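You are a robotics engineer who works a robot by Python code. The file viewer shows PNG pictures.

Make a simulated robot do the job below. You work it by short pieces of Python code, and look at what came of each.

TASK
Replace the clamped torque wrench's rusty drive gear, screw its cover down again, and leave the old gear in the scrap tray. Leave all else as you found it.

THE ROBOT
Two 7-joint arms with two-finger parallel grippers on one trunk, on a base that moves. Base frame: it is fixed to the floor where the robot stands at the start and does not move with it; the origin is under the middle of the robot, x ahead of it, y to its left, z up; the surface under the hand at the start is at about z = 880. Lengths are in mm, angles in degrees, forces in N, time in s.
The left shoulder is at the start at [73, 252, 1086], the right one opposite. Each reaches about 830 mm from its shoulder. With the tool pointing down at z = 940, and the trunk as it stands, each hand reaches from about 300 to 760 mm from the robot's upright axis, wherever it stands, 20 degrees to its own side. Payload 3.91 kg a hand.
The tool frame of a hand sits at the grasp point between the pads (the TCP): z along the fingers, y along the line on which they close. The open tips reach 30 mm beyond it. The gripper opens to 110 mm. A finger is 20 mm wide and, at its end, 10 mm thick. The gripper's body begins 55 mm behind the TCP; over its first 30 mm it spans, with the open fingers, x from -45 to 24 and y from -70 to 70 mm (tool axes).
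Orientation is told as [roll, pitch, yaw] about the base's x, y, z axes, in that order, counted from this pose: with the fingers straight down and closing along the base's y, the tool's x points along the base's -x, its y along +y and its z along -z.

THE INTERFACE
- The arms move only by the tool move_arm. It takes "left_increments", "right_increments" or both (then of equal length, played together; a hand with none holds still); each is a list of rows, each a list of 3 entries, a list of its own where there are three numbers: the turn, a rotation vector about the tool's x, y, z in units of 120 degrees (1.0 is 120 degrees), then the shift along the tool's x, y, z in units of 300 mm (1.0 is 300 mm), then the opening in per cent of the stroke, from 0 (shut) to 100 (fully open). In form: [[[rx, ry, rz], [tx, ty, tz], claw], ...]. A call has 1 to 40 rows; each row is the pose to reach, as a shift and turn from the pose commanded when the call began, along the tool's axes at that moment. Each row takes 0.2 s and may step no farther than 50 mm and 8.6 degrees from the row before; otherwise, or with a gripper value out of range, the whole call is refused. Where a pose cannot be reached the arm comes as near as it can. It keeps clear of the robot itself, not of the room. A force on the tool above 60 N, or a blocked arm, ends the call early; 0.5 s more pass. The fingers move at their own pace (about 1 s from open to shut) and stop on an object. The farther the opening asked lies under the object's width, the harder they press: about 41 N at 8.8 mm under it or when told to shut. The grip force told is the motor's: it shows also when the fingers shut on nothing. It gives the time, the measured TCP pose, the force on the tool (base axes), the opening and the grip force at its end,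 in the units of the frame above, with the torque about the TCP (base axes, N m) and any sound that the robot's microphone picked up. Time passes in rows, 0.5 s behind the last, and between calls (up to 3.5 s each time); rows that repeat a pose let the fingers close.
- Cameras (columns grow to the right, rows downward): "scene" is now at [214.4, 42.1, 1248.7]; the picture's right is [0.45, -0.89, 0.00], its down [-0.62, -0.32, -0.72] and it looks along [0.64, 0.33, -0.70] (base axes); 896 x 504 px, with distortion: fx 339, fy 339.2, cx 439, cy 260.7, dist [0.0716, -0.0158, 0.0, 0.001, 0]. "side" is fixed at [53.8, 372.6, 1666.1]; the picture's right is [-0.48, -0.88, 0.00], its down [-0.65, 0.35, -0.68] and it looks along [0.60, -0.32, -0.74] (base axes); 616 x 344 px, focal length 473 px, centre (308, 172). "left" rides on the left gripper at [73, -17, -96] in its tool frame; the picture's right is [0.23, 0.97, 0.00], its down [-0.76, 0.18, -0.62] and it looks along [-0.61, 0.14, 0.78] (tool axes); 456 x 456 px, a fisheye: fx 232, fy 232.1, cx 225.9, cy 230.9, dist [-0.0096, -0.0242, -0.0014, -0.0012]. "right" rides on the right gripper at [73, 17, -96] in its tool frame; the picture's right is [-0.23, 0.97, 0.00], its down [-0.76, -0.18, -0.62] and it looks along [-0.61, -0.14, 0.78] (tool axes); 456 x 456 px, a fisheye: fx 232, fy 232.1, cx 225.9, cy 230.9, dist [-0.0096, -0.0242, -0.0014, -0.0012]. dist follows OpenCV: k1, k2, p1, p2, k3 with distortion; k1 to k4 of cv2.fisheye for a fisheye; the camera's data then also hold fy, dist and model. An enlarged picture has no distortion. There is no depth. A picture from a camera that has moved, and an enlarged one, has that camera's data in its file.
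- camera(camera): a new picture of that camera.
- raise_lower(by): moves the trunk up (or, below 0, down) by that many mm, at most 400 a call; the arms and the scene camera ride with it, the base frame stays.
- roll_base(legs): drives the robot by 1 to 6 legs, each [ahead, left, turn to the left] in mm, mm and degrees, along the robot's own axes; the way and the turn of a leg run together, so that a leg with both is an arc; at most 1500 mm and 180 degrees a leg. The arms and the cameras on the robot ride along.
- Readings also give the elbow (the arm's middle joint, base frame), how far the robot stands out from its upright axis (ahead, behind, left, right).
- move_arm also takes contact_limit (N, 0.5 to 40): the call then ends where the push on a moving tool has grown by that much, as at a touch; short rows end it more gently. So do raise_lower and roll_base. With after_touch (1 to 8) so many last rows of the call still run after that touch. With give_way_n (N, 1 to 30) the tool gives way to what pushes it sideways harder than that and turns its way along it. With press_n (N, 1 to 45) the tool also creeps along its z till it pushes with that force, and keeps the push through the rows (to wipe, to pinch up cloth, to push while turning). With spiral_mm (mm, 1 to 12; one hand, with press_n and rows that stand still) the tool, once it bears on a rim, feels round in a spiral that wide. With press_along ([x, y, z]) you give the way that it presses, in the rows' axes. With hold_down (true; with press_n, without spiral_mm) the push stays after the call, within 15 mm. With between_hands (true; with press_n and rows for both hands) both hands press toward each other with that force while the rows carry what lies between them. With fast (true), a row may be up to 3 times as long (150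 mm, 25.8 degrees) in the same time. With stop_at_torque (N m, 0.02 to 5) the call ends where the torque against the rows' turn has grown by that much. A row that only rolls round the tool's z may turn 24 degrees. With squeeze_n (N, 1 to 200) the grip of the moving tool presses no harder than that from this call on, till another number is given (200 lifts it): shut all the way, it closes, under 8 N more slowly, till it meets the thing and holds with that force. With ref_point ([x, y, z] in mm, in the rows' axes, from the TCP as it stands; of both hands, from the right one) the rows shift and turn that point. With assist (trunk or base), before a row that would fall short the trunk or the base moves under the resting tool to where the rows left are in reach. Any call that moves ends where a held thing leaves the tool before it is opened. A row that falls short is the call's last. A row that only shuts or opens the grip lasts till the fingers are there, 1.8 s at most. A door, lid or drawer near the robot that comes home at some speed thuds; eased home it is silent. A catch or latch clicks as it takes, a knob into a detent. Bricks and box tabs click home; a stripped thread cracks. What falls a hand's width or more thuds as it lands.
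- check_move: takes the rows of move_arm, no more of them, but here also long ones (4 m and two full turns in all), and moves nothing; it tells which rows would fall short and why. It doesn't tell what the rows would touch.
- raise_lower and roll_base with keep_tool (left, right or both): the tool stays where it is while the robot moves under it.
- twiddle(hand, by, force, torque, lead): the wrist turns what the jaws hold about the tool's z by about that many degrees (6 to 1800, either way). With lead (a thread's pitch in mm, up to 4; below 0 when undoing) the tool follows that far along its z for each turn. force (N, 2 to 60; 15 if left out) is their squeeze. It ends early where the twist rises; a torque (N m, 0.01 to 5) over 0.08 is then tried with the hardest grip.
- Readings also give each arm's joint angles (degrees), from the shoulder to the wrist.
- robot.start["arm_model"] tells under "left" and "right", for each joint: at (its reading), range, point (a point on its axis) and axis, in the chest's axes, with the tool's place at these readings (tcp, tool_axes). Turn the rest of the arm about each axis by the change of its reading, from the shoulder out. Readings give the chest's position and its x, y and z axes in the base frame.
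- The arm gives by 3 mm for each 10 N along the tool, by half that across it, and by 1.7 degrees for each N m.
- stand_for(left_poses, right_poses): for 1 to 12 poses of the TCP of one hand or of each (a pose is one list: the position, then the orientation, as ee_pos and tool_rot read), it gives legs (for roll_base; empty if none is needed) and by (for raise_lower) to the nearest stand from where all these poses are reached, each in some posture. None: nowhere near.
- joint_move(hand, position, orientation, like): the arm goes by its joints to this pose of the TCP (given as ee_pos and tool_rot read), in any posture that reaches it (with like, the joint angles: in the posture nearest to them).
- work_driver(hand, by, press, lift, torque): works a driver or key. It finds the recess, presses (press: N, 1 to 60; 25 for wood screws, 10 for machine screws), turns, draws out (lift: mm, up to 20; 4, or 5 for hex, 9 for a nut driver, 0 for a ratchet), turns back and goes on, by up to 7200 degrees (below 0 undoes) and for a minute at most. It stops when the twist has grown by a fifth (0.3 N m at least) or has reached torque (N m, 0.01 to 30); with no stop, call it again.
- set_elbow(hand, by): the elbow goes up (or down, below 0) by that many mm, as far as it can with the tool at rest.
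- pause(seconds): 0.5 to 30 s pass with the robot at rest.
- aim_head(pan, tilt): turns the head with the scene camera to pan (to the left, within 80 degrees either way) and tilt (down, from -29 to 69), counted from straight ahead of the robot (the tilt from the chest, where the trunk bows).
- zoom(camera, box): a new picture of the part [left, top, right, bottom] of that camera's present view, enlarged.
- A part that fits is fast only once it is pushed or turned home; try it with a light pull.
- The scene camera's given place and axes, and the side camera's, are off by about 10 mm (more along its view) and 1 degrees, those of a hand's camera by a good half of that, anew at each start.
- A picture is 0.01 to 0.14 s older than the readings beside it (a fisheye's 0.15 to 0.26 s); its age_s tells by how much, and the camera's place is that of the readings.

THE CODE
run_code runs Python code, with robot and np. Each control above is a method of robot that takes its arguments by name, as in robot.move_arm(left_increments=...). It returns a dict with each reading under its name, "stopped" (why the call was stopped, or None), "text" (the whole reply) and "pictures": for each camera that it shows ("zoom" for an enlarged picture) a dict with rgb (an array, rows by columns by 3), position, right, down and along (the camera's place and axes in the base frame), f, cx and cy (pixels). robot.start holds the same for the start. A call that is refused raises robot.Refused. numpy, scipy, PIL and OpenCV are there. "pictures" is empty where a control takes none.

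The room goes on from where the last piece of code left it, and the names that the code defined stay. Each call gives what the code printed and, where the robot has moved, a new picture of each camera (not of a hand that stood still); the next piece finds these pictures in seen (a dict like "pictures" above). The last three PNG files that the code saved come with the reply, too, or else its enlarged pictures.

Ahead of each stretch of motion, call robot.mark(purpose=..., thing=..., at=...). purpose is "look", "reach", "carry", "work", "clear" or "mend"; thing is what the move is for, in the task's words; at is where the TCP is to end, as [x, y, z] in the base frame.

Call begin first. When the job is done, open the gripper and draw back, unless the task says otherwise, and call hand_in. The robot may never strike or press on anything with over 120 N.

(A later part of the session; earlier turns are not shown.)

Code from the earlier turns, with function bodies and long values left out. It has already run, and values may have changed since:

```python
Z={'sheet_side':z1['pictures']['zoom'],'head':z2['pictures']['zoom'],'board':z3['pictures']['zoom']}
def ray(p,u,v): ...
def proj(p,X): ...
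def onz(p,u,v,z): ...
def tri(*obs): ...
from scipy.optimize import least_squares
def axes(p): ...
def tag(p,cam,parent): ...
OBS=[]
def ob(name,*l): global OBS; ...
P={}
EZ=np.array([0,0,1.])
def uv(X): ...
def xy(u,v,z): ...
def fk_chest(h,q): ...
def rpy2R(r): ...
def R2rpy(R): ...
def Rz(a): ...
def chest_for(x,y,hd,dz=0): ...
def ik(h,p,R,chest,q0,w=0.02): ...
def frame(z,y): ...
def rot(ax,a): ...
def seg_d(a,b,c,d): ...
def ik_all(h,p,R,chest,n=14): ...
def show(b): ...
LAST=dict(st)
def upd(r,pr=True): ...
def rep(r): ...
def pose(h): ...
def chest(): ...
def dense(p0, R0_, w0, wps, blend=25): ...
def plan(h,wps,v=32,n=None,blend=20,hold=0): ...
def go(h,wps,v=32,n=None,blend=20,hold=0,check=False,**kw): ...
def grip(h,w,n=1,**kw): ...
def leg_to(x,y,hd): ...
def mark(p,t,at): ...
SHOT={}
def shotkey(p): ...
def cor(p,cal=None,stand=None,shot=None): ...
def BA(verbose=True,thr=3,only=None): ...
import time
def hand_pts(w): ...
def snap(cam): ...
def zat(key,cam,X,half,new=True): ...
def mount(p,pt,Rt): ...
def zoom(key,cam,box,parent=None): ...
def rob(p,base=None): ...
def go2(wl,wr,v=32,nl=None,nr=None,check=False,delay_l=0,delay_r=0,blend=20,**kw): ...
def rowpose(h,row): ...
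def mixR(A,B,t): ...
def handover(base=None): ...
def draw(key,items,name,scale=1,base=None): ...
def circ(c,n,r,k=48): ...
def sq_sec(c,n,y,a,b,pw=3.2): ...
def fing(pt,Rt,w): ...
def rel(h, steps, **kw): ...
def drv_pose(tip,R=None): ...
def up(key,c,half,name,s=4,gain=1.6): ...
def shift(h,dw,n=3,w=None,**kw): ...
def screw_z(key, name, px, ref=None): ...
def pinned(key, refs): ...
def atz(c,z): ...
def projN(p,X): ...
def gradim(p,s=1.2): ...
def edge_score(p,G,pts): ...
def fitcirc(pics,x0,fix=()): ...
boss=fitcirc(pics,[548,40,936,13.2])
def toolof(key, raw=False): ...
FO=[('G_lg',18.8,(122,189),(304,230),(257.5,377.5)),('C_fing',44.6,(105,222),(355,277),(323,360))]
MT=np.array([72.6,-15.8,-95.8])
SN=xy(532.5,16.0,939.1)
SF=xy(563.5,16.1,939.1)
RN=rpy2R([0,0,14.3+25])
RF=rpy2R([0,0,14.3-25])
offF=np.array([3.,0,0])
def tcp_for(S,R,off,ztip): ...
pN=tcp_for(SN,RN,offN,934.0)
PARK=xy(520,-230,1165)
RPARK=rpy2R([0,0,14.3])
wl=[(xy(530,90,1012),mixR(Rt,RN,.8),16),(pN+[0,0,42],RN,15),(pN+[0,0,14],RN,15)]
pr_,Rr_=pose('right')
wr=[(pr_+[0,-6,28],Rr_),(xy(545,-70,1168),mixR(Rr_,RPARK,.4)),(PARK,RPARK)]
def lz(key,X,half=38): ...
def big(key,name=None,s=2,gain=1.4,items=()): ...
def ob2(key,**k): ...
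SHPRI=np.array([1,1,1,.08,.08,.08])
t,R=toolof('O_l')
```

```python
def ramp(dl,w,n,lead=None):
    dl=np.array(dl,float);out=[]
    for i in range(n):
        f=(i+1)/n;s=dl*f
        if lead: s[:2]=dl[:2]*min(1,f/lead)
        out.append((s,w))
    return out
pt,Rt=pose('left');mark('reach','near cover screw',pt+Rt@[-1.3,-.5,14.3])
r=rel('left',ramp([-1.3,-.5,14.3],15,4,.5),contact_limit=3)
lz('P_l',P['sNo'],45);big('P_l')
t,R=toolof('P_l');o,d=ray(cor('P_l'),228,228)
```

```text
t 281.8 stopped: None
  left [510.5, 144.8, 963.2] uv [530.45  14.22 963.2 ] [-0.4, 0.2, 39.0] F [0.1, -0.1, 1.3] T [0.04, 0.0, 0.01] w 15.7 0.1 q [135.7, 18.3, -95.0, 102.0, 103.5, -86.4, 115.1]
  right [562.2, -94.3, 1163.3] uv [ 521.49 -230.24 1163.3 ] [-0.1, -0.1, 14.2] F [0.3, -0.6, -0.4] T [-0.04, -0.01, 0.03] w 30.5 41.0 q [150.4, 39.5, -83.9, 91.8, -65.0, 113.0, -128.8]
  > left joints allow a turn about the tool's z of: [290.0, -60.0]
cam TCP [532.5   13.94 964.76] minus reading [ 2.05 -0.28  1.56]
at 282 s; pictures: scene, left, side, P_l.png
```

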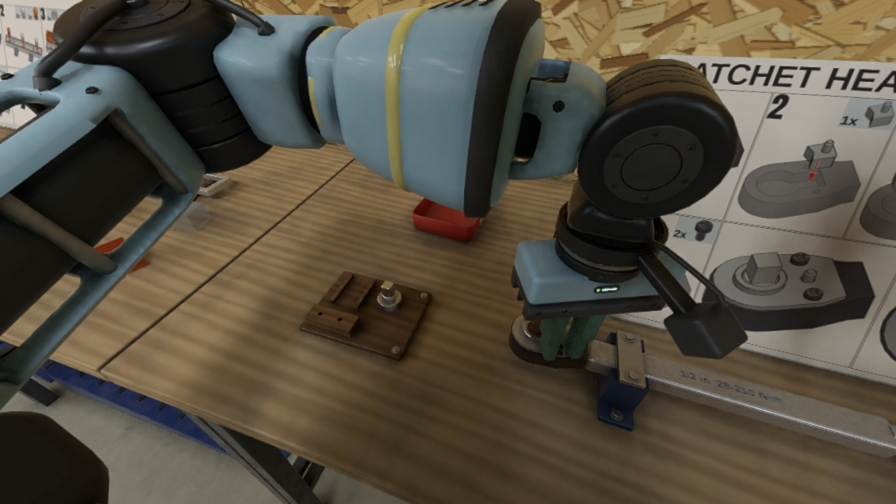

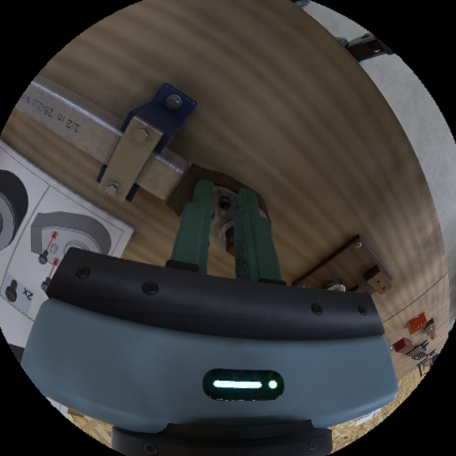

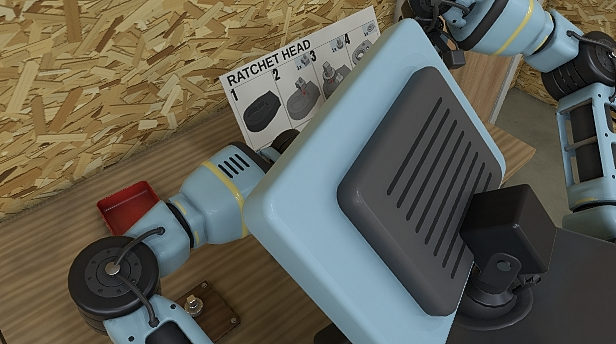

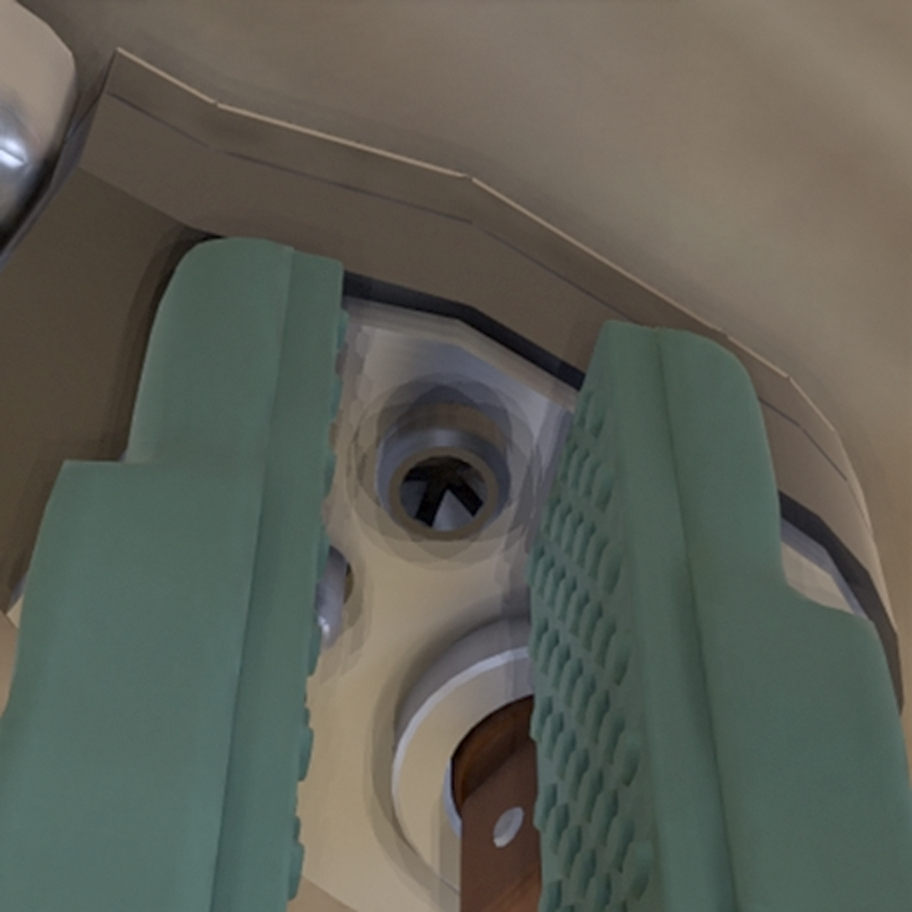

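```python
def tray_(key,px,s=2):
    p=cor(key);t,R=toolof(key);o,d=ray(p,px[0]/s-(.5-.5/s),px[1]/s-(.5-.5/s));return R.T@(o-t),R.T@d
def tz(key,px,z,s=2):
    o,d=tray_(key,px,s);return o+d*(z-o[2])/d[2]
def fit_MT():
    global MT
    for it in range(2):
        A=np.array([[tz(k,px,30,1) for px in(a,b,c_)] for k,w,a,b,c_ in FO])
        MT=MT-np.array([(A[:,1,0].mean()+A[:,2,0].mean())/2,(A[:,0,1].mean()+A[:,1,1].mean())/2,0])
    print('MT',MT,'gaps',A[:,1,1]-A[:,0,1]-[f[1] for f in FO])
FO.append(('P_l',15.7,(171.5,131),(303,160),(265,283)))
fit_MT()
for z in(24,25,26): print(tz('P_l',(443,493),z))
s=tz('P_l',(443,493),25)
mark('reach','near cover screw',pose('left')[0])
dy=s[1] if abs(s[1])>.3 else 0
rel('left',[([0,dy,0],0),([0,dy,0],0)],squeeze_n=25)
lz('Q_l',P['sNo'],45);big('Q_l')
```

```text
MT [ 73.17 -16.2  -95.8 ] gaps [1.76 2.23 1.75]
[-1.57  0.58 24.  ]
[-2.19  0.72 25.  ]
[-2.81  0.86 26.  ]
t 282.6 stopped: None
  left [510.3, 145.2, 963.2] uv [530.35  14.66 963.2 ] [-0.4, 0.1, 38.9] F [-0.4, 0.1, -0.3] T [0.04, 0.01, 0.02] w 7.9 30.5 q [135.7, 18.3, -95.0, 102.0, 103.6, -86.5, 115.1]
  right [562.2, -94.3, 1163.5] uv [ 521.49 -230.24 1163.5 ] [-0.2, -0.2, 14.3] F [-0.8, -0.6, -1.2] T [-0.03, 0.0, 0.0] w 30.5 40.8 q [150.4, 39.4, -83.9, 91.7, -65.0, 113.1, -128.8]
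  > left joints allow a turn about the tool's z of: [290.0, -60.0]
cam TCP [532.7   14.95 964.78] minus reading [2.35 0.29 1.58]
at 283 s; pictures: scene, left, side, Q_l.png
```

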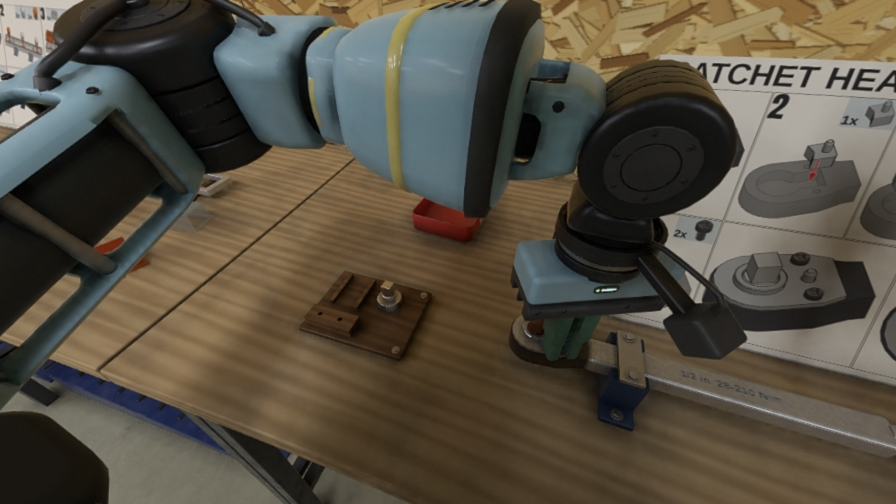

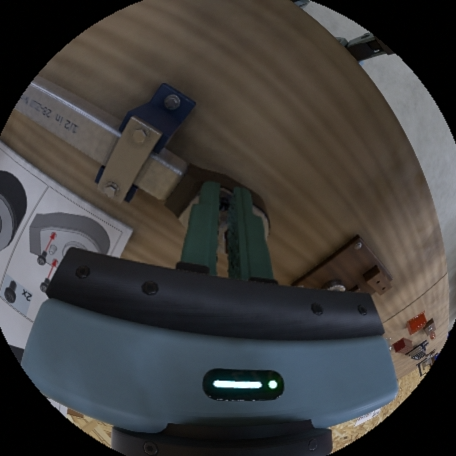

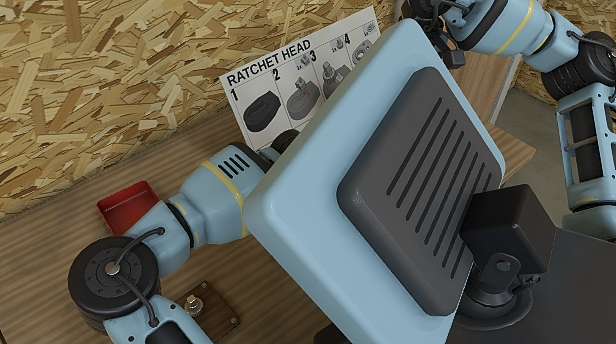

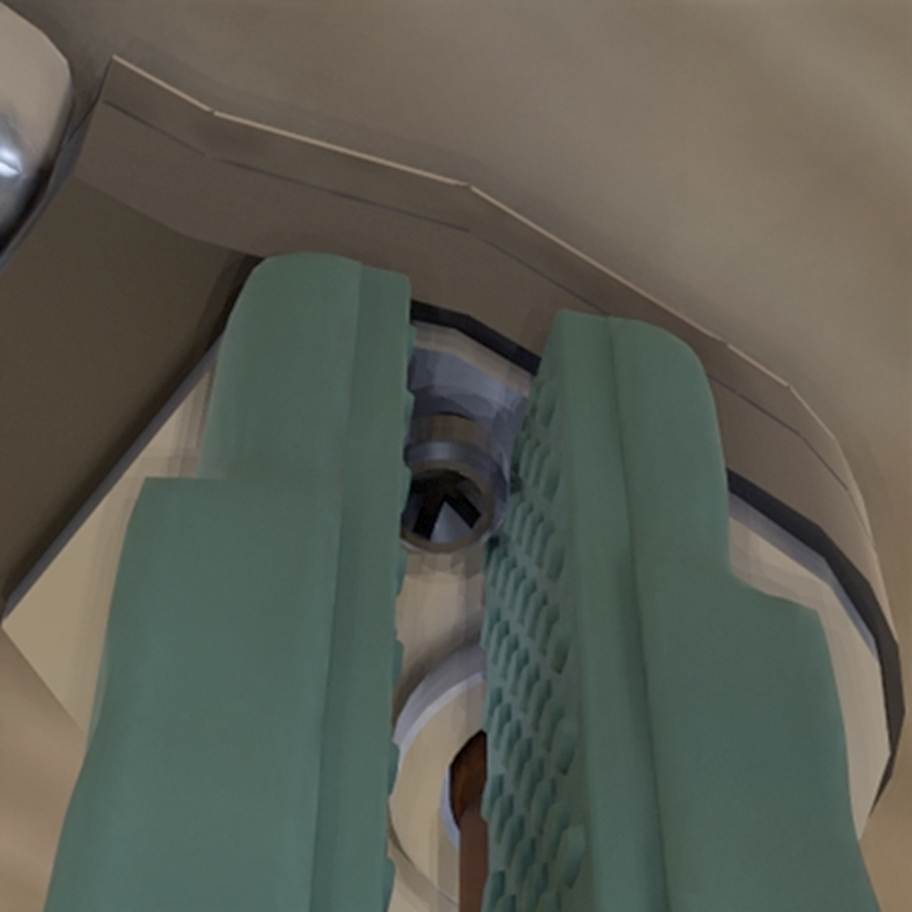

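```python
PICK_N=pose('left')
mark('carry','near cover screw',PICK_N[0]+[0,0,14])
r=shift('left',[0,0,14],n=3,contact_limit=8)
pt,Rt=pose('left');lz('R_l',pt+Rt@[-3,0,32],38);big('R_l')
```

```text
t 283.6 stopped: None
  left [510.5, 144.9, 976.7] uv [530.47  14.32 976.7 ] [-0.3, 0.1, 39.1] F [0.4, -0.3, 0.4] T [-0.01, 0.05, 0.01] w 7.9 30.5 q [136.7, 18.3, -93.9, 101.4, 104.8, -87.9, 114.7]
  right [562.2, -94.4, 1163.3] uv [ 521.46 -230.34 1163.3 ] [-0.2, -0.2, 14.3] F [-0.4, -0.5, -1.6] T [0.01, -0.02, 0.01] w 30.5 40.6 q [150.4, 39.4, -83.9, 91.7, -65.0, 113.1, -128.8]
  > left joints allow a turn about the tool's z of: [290.0, -60.0]
cam TCP [531.38  13.96 978.04] minus reading [ 0.91 -0.35  1.34]
at 284 s; pictures: scene, left, side, R_l.png
```

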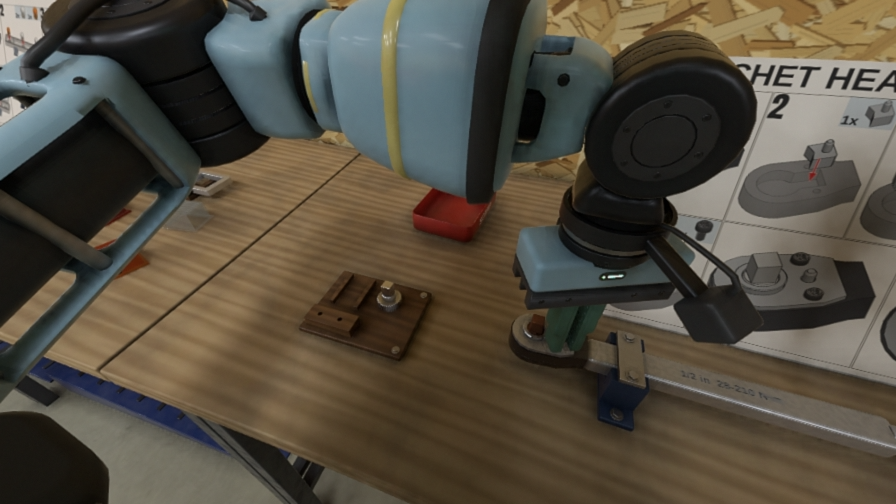

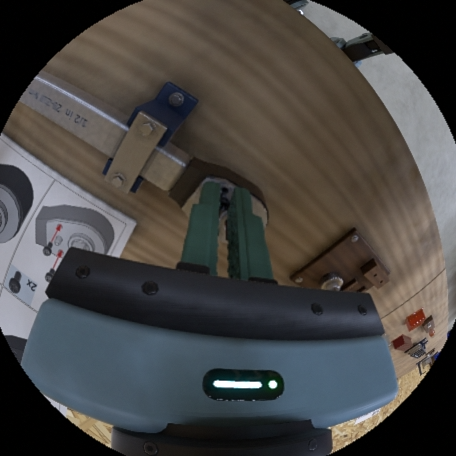

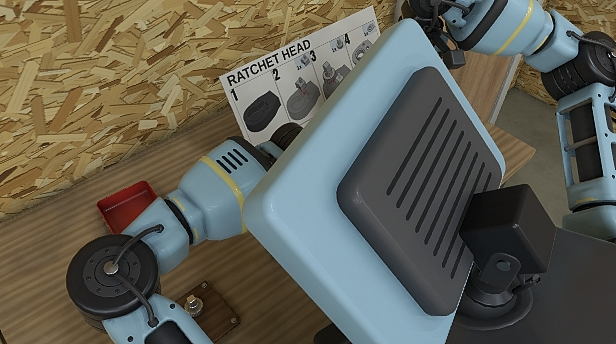

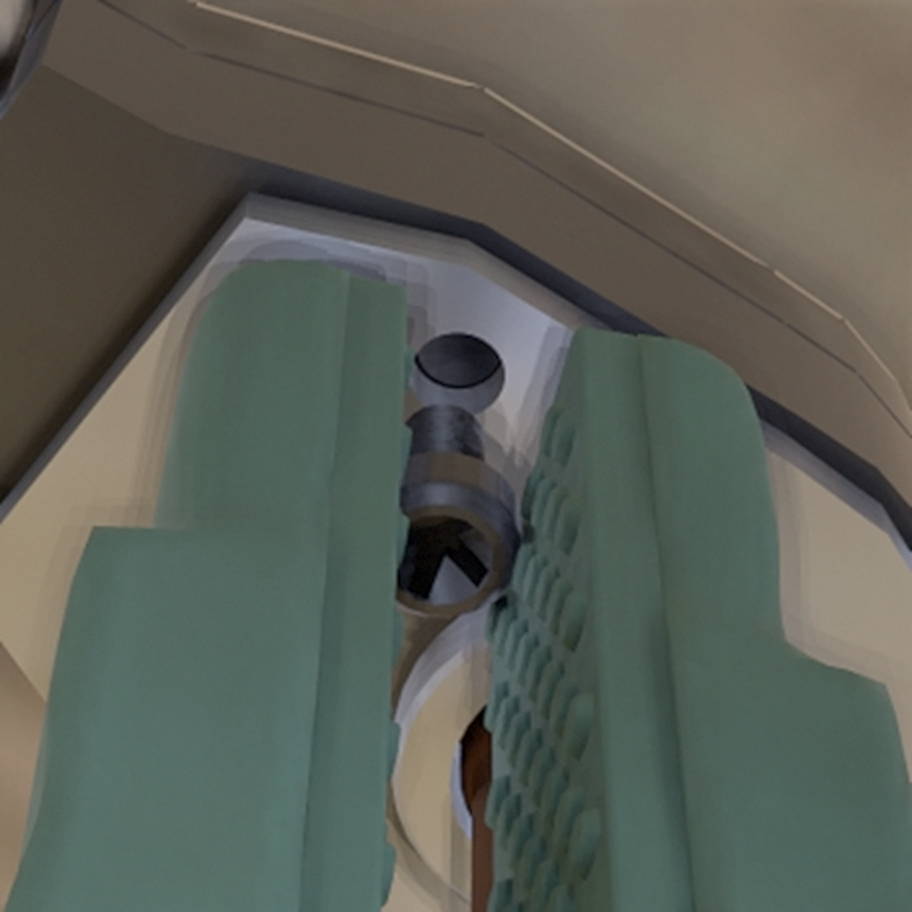

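```python
top=tz('R_l',(446,566),25);print('top',top)
for z in(36,38,40): print('end',tz('R_l',(444,439),z),tz('R_l',(444,405),z))
print('shank w',np.linalg.norm(tz('R_l',(406,440),38)-tz('R_l',(482,440),38)),'cover hole',np.linalg.norm(tz('R_l',(414,374),46)-tz('R_l',(504,376),46)),tz('R_l',(459,375),46))
pl=cor('G_lb');print('park hole',np.linalg.norm(onz(pl,271.5,215,901)-onz(pl,289,216.5,901)))
SCR=np.array([top[0],top[1],38.5])
pt,Rt=pose('left')
pH=P['h1']+[0,0,5]-RN@SCR
mark('carry','near cover screw',pH-[0,0,14])
go('left',[(pt+[0,0,28],Rt),(xy(520,150,1003),RN),(pH+[0,0,28],RN),(pH,RN)],v=34,blend=16)
lz('S_l',P['h1'],38);big('S_l',items=[P['h1']])
zoom('S_w','left',[120,100,330,310]);big('S_w',items=[P[n] for n in('h1','h2','b1','b2','gtop','r1n','r2n')])
zat('S_s','scene',P['h1'],42);
```

```text
top [-3.45  0.48 25.  ]
end [-1.89 -0.1  36.  ] [ 0.31 -0.61 36.  ]
end [-3.03  0.15 38.  ] [-0.8  -0.37 38.  ]
end [-4.17  0.4  40.  ] [-1.91 -0.13 40.  ]
shank w 4.509264060326672 cover hole 5.552886576374361 [-2.98  1.01 46.  ]
park hole 6.229545269903031
t 286.2 stopped: None
  left [426.4, 385.7, 944.0] uv [508.46 268.43 944.  ] [0.1, 0.0, 39.5] F [0.1, -0.3, -0.4] T [-0.01, 0.0, -0.02] w 7.9 30.3 q [134.0, 63.8, -94.7, 128.2, 98.9, -92.0, 97.1]
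  right [562.2, -94.4, 1163.2] uv [ 521.46 -230.34 1163.2 ] [-0.2, -0.2, 14.3] F [0.6, -0.3, -0.7] T [0.0, -0.01, 0.01] w 30.5 41.3 q [150.5, 39.4, -83.9, 91.7, -65.0, 113.1, -128.8]
  > left joints allow a turn about the tool's z of: [270.0, -70.0]
cam TCP [510.71 268.03 945.52] minus reading [ 2.25 -0.4   1.52]
at 286 s; pictures: scene, left, side, S_l.png, S_w.png
```

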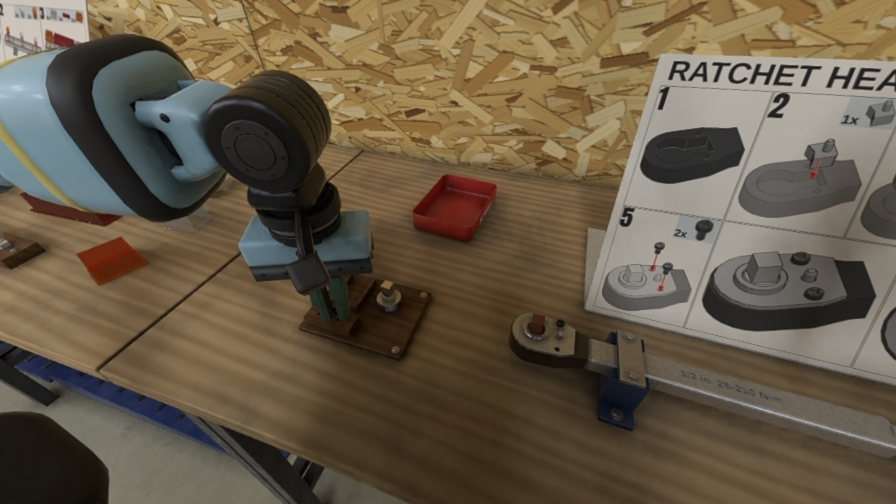

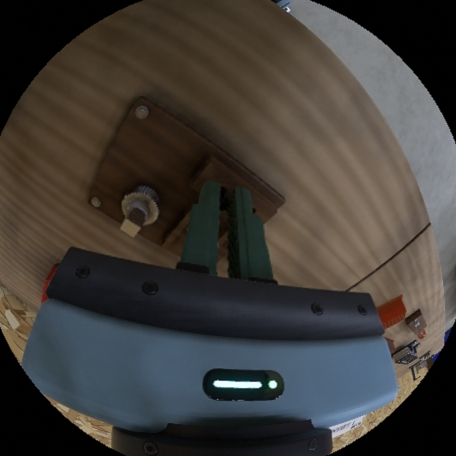

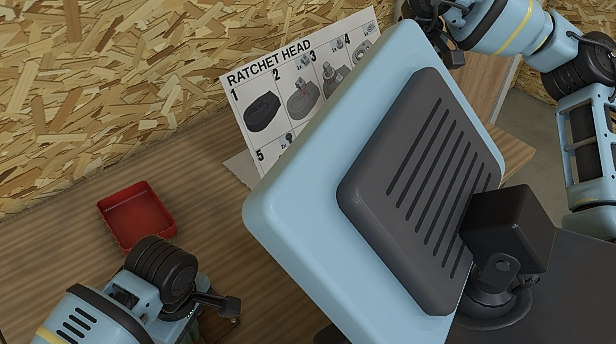

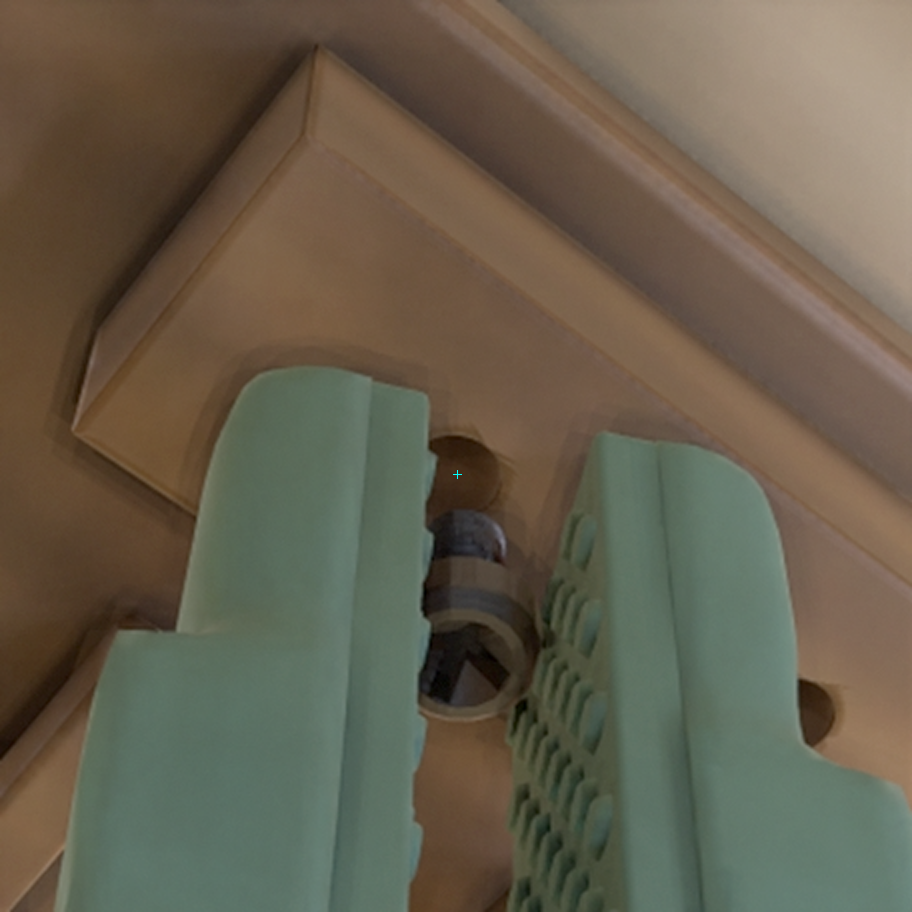

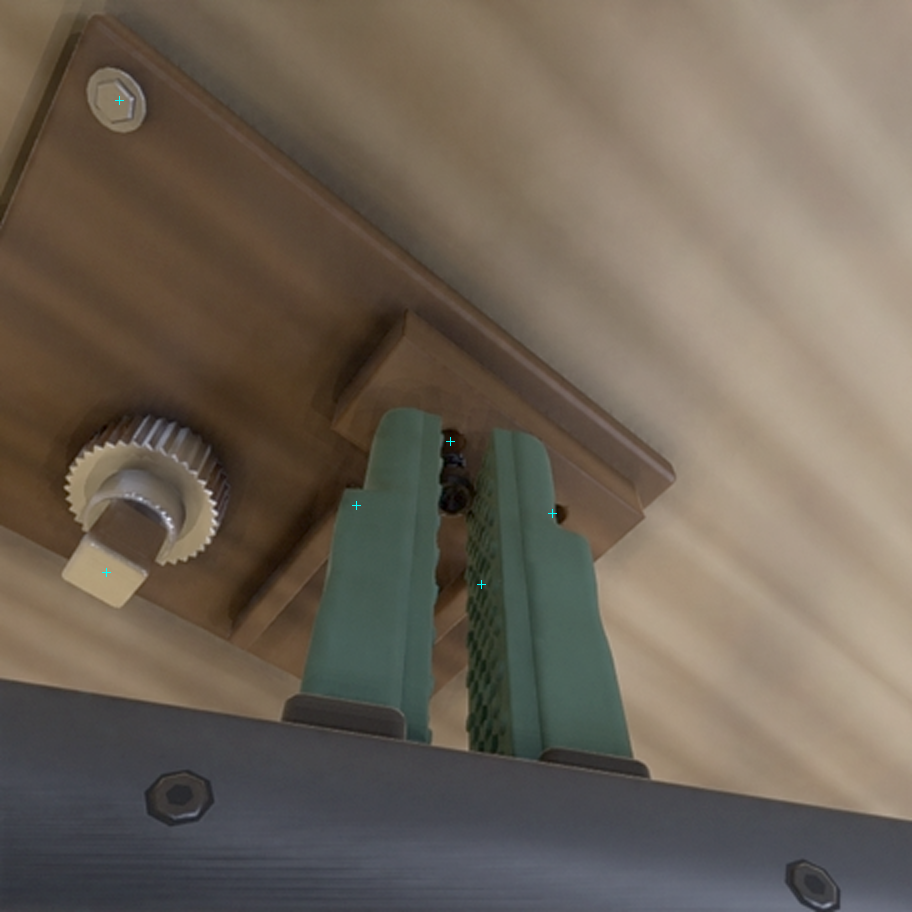

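```python
ob2('S_l',h1=(454,478,1.5),h2=(795,711,3),kNR=(308,139,1.5),kFR=(76,430,1.5));ob2('S_w',b1=(115,101,1),gtop=(105,573,1.5))
ob2('O_b',kNR=(631,451),kFR=(523,511),kNL=(770,571),kFL=(665,618));ob2('G_lb',kNR=(476,334,1.5),kFR=(429,471),kNL=(823,423),kFL=(752,547,2))
ob('kNR',('G_sb',321,341),('A_board',352,434));ob('kFR',('G_sb',367,266),('A_board',407,321));ob('kNL',('G_sb',101,275),('A_board',76,431));ob('kFL',('G_sb',156,208),('A_board',142,319))
ob2('S_w',kNL=(644,517,1.2))
t0=time.time();BA(only=['h1','h2','kNR','kFR','kNL','kFL','gtop']);fit_MT();print(time.time()-t0)
t,R=toolof('S_l');hT=R.T@(P['h1']-t);print('hole in tool',hT,'direct',tz('S_l',(454,478),hT[2]),'camTCP',uv(t),uv(pose('left')[0]))
print('top',tz('S_l',(470,669),25),'end',tz('S_l',(467,544),38.5))
up('S_s',(448,252),130,'a.png',s=3)
```

```text
scene [ 4.18 -3.1  13.13  1.95 -0.14  0.53] [1.21 1.26 1.04 0.17 0.15 0.13]
side [-4.47 -1.43  1.43  0.38  0.19 -1.04] [2.81 3.   2.98 0.18 0.17 0.19]
left [-0.08  0.46 -5.29 -0.36  0.18 -0.31] [0.81 1.17 0.8  0.17 0.14 0.13]
right [-0.19  2.02 -5.34  0.04 -0.27  0.94] [1.03 1.19 1.13 0.2  0.17 0.17]
stand A [-1.37  0.14 -0.25  0.02  0.01 -0.07] [1.07 1.06 0.76 0.08 0.08 0.11]
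stand B [ 0.09  0.33  0.29 -0.01  0.   -0.04] [0.91 0.89 0.68 0.08 0.09 0.1 ]
shots rms [0.29 0.51 0.32 0.02 0.01 0.02]
gtop [494.18 360.41 922.29] uv [567.89 227.19 922.29] [1.19 1.1  1.36]
h1 [430.88 386.79 901.11] uv [513.06 268.38 901.11] [1.18 1.16 1.38]
h2 [423.87 413.91 901.08] uv [512.97 296.39 901.08] [1.23 1.23 1.42]
kFL [431.67 432.13 900.8 ] uv [525.03 312.12 900.8 ] [1.28 1.46 1.59]
kFR [447.48 370.38 900.92] uv [525.1  248.38 900.92] [1.18 1.13 1.41]
kNL [408.71 426.51 900.69] uv [501.39 312.34 900.69] [1.25 1.38 1.55]
kNR [424.48 364.74 900.61] uv [501.42 248.6  900.61] [1.15 1.12 1.39]
rms 0.4198915541538807
  big ('tipG', 'G_l', 171, 386, 2) [ 2.11 -3.43]
  big ('kFR', 'A_board', 407, 321, 1.5) [-3.03 -0.51]
MT [ 73.23 -16.18 -95.8 ] gaps [1.75 2.22 1.74]
16.368410348892212
hole in tool [-2.14 -0.71 44.02] direct [-2.15 -0.76 44.02] camTCP [510.74 268.08 945.12] [508.46 268.43 944.  ]
top [-3.45  0.7  25.  ] end [-3.35  0.39 38.5 ]
a.png origin 318 122 scale 3
at 286 s; pictures: a.png
```

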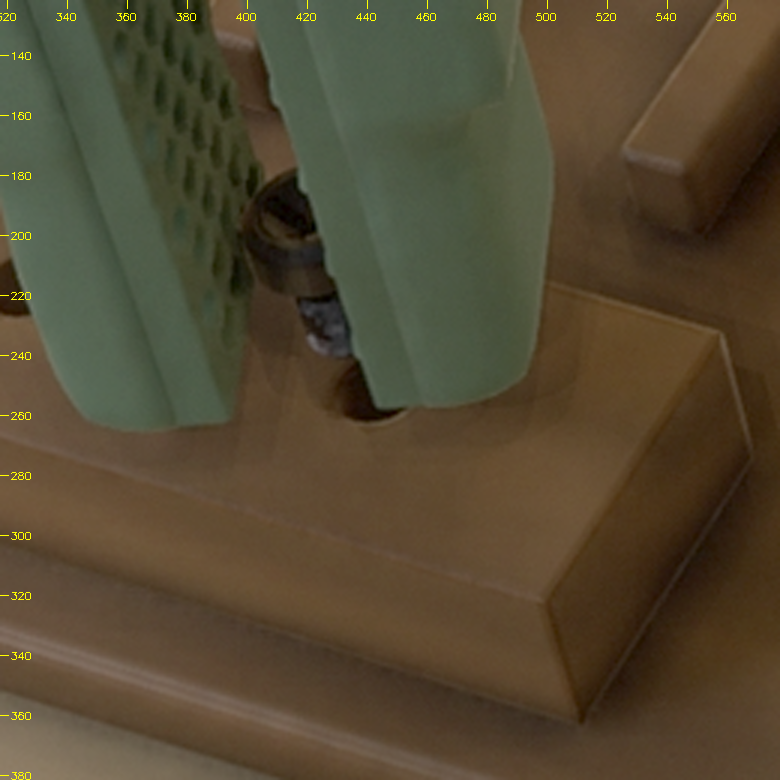

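```python
pt,Rt=pose('left');mark('carry','near cover screw',pt+Rt@[1.2,-1.1,13])
r=rel('left',[([1.2,-1.1,1.5],0),([1.2,-1.1,4],0),([1.2,-1.1,6.5],0),([1.2,-1.1,9.5],0),([1.2,-1.1,13],0)],contact_limit=3)
pt,Rt=pose('left');lz('T_l',pt+Rt@[-3,0,32],38);big('T_l');print(tz('T_l',(446,566),25))
```

```text
t 287.5 stopped: None
  left [427.3, 383.9, 933.3] uv [508.88 266.46 933.3 ] [0.1, 0.0, 39.5] F [0.1, 0.9, -0.6] T [0.01, 0.0, 0.01] w 7.9 30.6 q [135.9, 63.7, -98.2, 128.5, 98.2, -90.0, 97.2]
  right [562.2, -94.3, 1163.7] uv [ 521.49 -230.24 1163.7 ] [-0.2, -0.2, 14.3] F [0.3, -0.2, 0.1] T [0.05, 0.0, 0.0] w 30.5 40.8 q [151.0, 39.2, -83.6, 91.3, -64.8, 113.5, -128.9]
  > left joints allow a turn about the tool's z of: [270.0, -70.0]
cam TCP [511.43 266.47 933.52] minus reading [2.54 0.01 0.22]
[-2.5   0.93 25.  ]
at 288 s; pictures: scene, left, side, T_l.png
```

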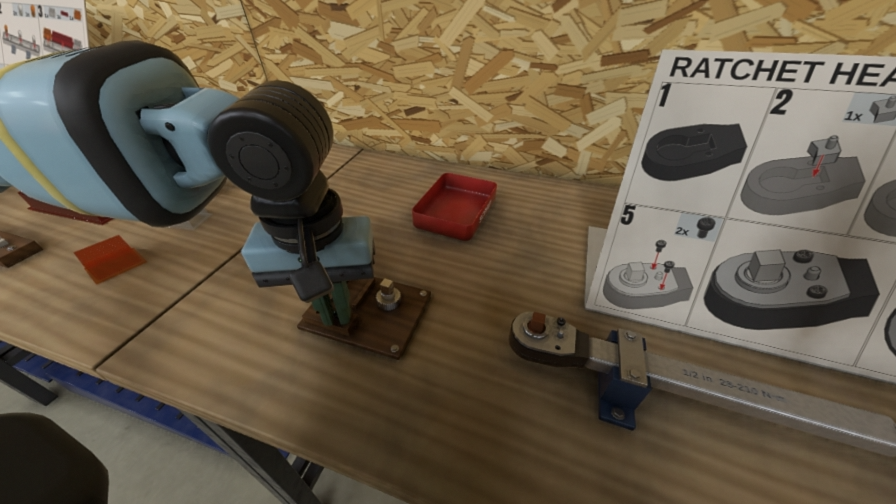

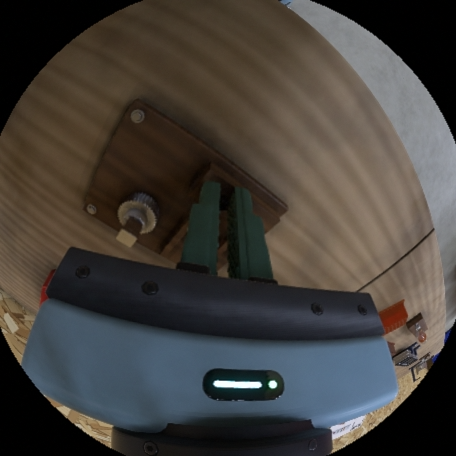

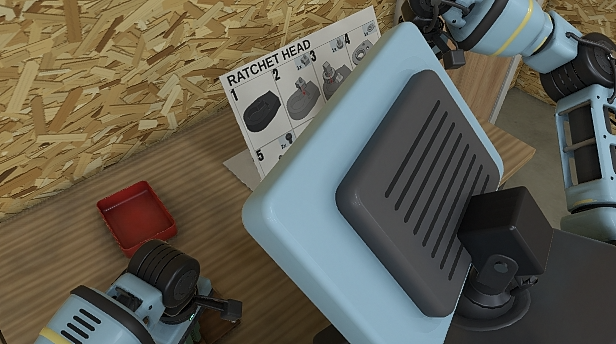

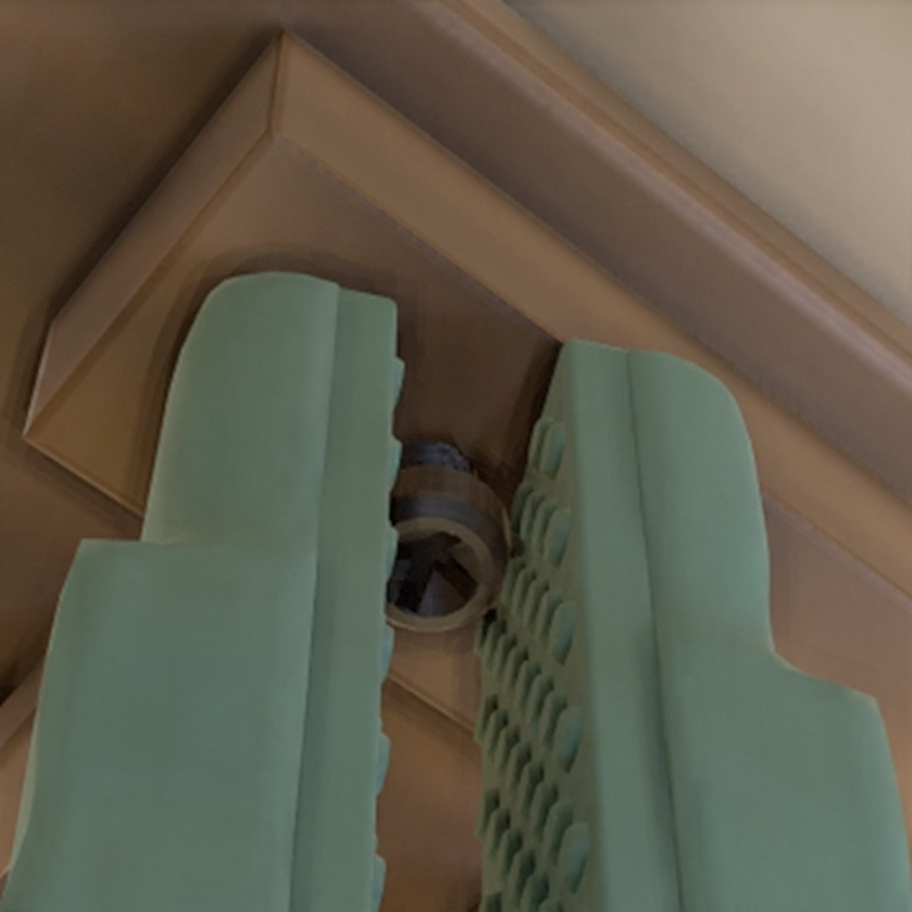

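```python
PUT_N=pose('left');print(LAST['chest position'])
mark('clear','near cover screw',PUT_N[0]+[0,0,40])
grip('left',15)
pF=tcp_for(P['sFo'],RF,offF,934.3)
pt,Rt=pose('left')
mark('reach','far cover screw',pF)
go('left',[(pt+[0,0,45],Rt),(xy(535,170,1005),mixR(Rt,RF,.5)),(pF+[0,0,44],RF),(pF+[0,0,13],RF)],v=34,blend=16)
lz('U_l',P['sFo']+[0,0,2],45);big('U_l',items=[P['sFo'],P['pin']])
zat('U_c','left',(P['c1N']+P['c1F']+P['c1foot'])/3,55,False);big('U_c',items=[P['c1N'],P['c1F'],P['c1foot']])
zat('U_s','scene',P['h1'],42);big('U_s',s=1)
```

```text
[116.7, 72.5, 1089.0]
t 288.1 stopped: None
  left [427.4, 383.9, 933.3] uv [508.98 266.44 933.3 ] [0.1, 0.0, 39.5] F [0.0, 0.7, 0.3] T [0.0, 0.02, -0.02] w 15.0 0.1 q [135.9, 63.7, -98.1, 128.5, 98.2, -90.0, 97.1]
  right [562.3, -94.2, 1163.2] uv [ 521.61 -230.17 1163.2 ] [-0.2, -0.2, 14.3] F [0.3, 0.9, -0.6] T [0.0, -0.02, 0.01] w 30.5 41.9 q [150.9, 39.2, -83.7, 91.3, -64.8, 113.5, -128.9]
  > left joints allow a turn about the tool's z of: [270.0, -70.0]
t 291.2 stopped: None
  left [544.3, 153.8, 976.4] uv [565.42  14.59 976.4 ] [0.3, 0.1, -10.6] F [-0.5, -0.2, -0.9] T [0.04, 0.03, 0.02] w 15.0 0.1 q [132.6, 17.3, -90.8, 94.0, 101.3, -92.1, 59.4]
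  right [562.3, -94.5, 1163.2] uv [ 521.54 -230.46 1163.2 ] [-0.2, -0.2, 14.3] F [-0.2, 0.7, -0.2] T [0.0, 0.02, 0.0] w 30.5 41.7 q [150.2, 39.5, -84.0, 91.9, -65.1, 112.9, -128.8]
  > left joints allow a turn about the tool's z of: [230.0, -130.0]
cam TCP [566.71  15.52 976.83] minus reading [1.29 0.93 0.43]
at 291 s; pictures: scene, left, side, U_l.png, U_c.png, U_s.png
```

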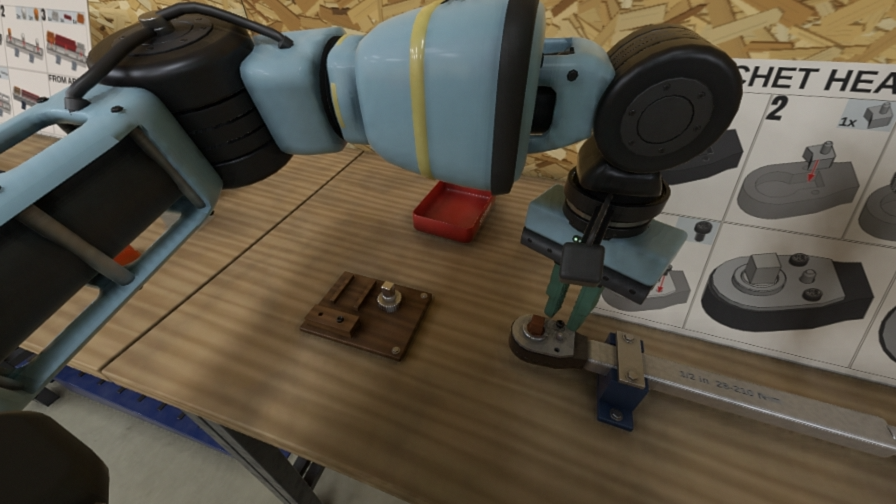

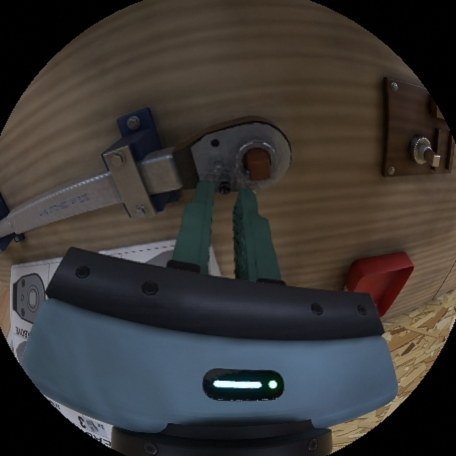

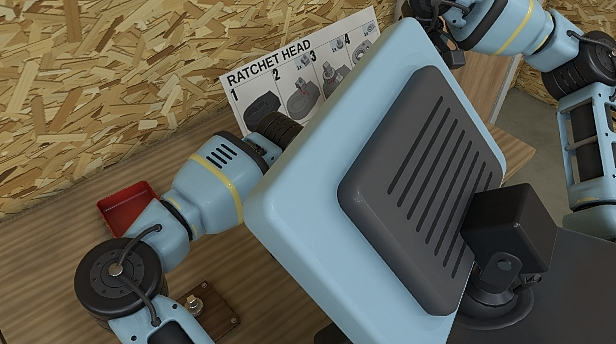

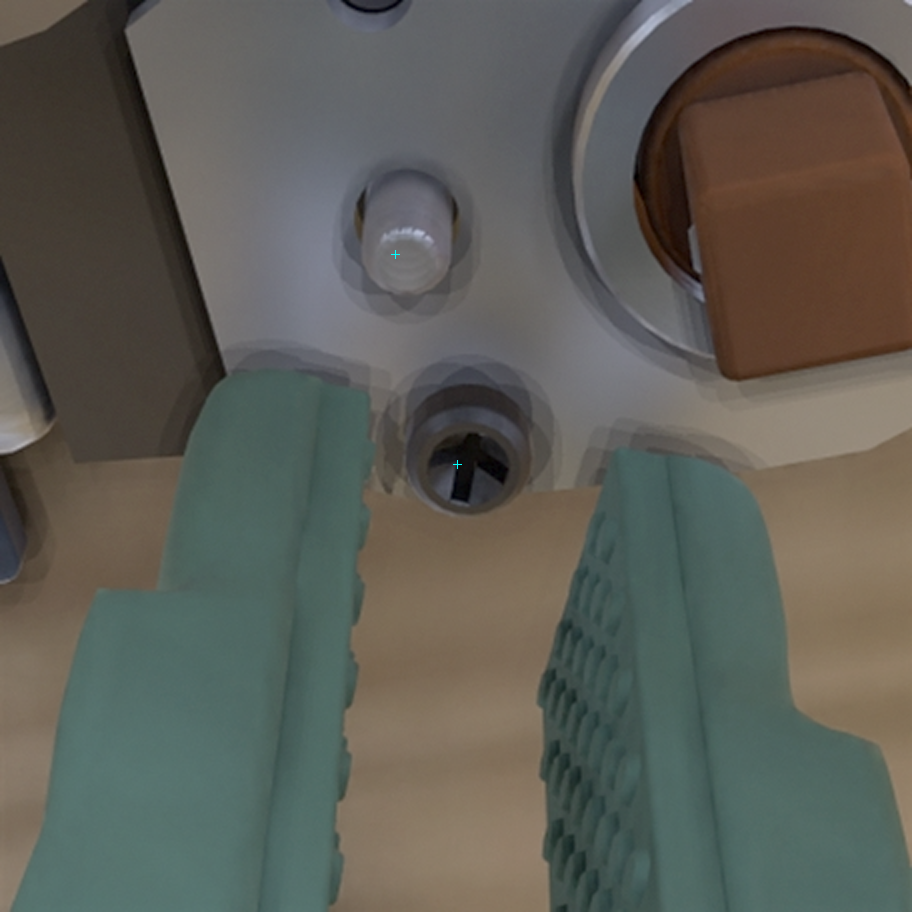

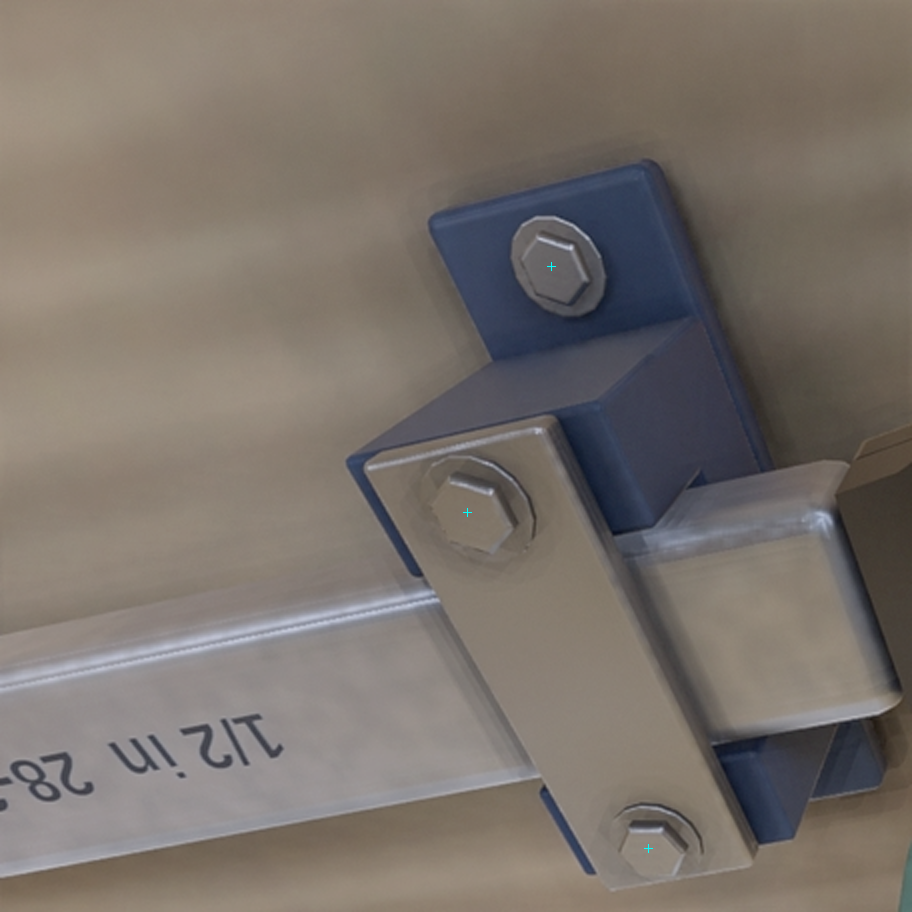

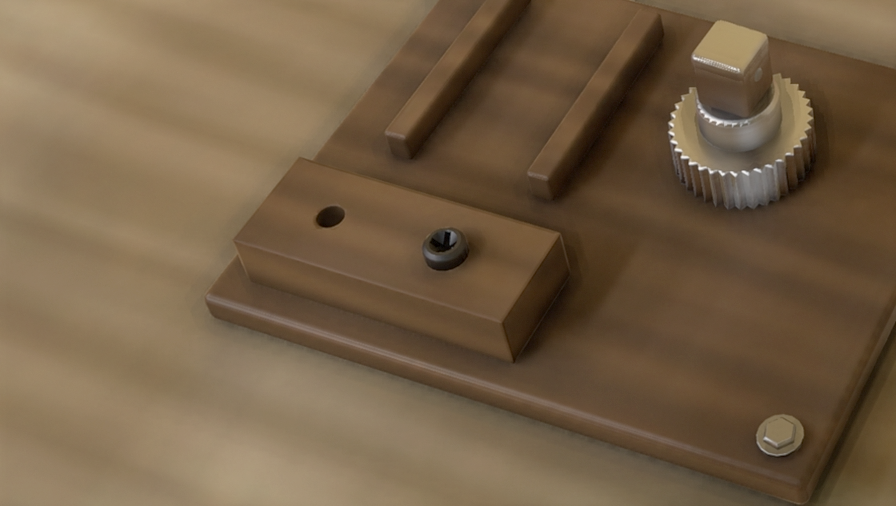

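```python
def pnp(key):
    sk=shotkey(Z[key]);O=[o for o in OBS if shotkey(Z[o[1]])==sk and o[0] in P]
    def res(x):
        C={k:cor(k,None,None,{sk:x}) for k in {o[1] for o in O}}
        return np.concatenate([(proj(C[k],P[n])-[u,v])/s for n,k,u,v,s in O]+[x/SHPRI])
    s=least_squares(res,np.zeros(6));SHOT[sk]=s.x
    print('pnp',s.x,'res',np.round(s.fun[:-6],1))
    t,R=toolof(key);print('camTCP',uv(t),'reading',uv(pose('left')[0]),R2rpy(R));return t,R
ob2('U_l',sFo=(468,470,2),pin=(405,262,2));ob2('U_c',c1N=(474,513),c1F=(653,852),c1foot=(553,270))
t,R=pnp('U_l');sT=R.T@(P['sFo']-t);s=tz('U_l',(468,470),sT[2]);print(sT,s)
dl=s-np.array([3,0.4,25.]);print(dl)
pt,Rt=pose('left');mark('reach','far cover screw',pt+Rt@dl)
r=rel('left',ramp(dl,15,4,.5),contact_limit=3)
lz('V_l',P['sFo'],45);big('V_l')
```

```text
pnp [-0.67 -0.37  0.17  0.01  0.   -0.  ] res [-0.4 -0.   0.1 -0.5 -0.8  1.1  0.1 -0.4  1.  -0.3]
camTCP [566.38  14.92 976.45] reading [565.42  14.59 976.4 ] [  0.12   0.08 -10.59]
[ 2.47 -0.22 36.89] [ 2.48 -0.1  36.89]
[-0.52 -0.5  11.89]
t 292.3 stopped: None
  left [545.4, 154.2, 965.1] uv [566.59  14.71 965.1 ] [0.2, 0.1, -10.6] F [0.2, 0.0, 0.3] T [-0.01, -0.03, -0.03] w 15.0 0.0 q [131.5, 17.2, -91.3, 94.2, 100.2, -91.2, 59.7]
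  right [562.4, -94.3, 1163.1] uv [ 521.68 -230.29 1163.1 ] [-0.2, -0.2, 14.3] F [0.2, 0.4, -0.9] T [0.03, 0.02, 0.01] w 30.5 40.9 q [150.2, 39.5, -84.0, 91.9, -65.1, 112.9, -128.8]
  > left joints allow a turn about the tool's z of: [230.0, -140.0]
cam TCP [567.59  13.28 965.63] minus reading [ 1.   -1.43  0.53]
at 292 s; pictures: scene, left, side, V_l.png
```

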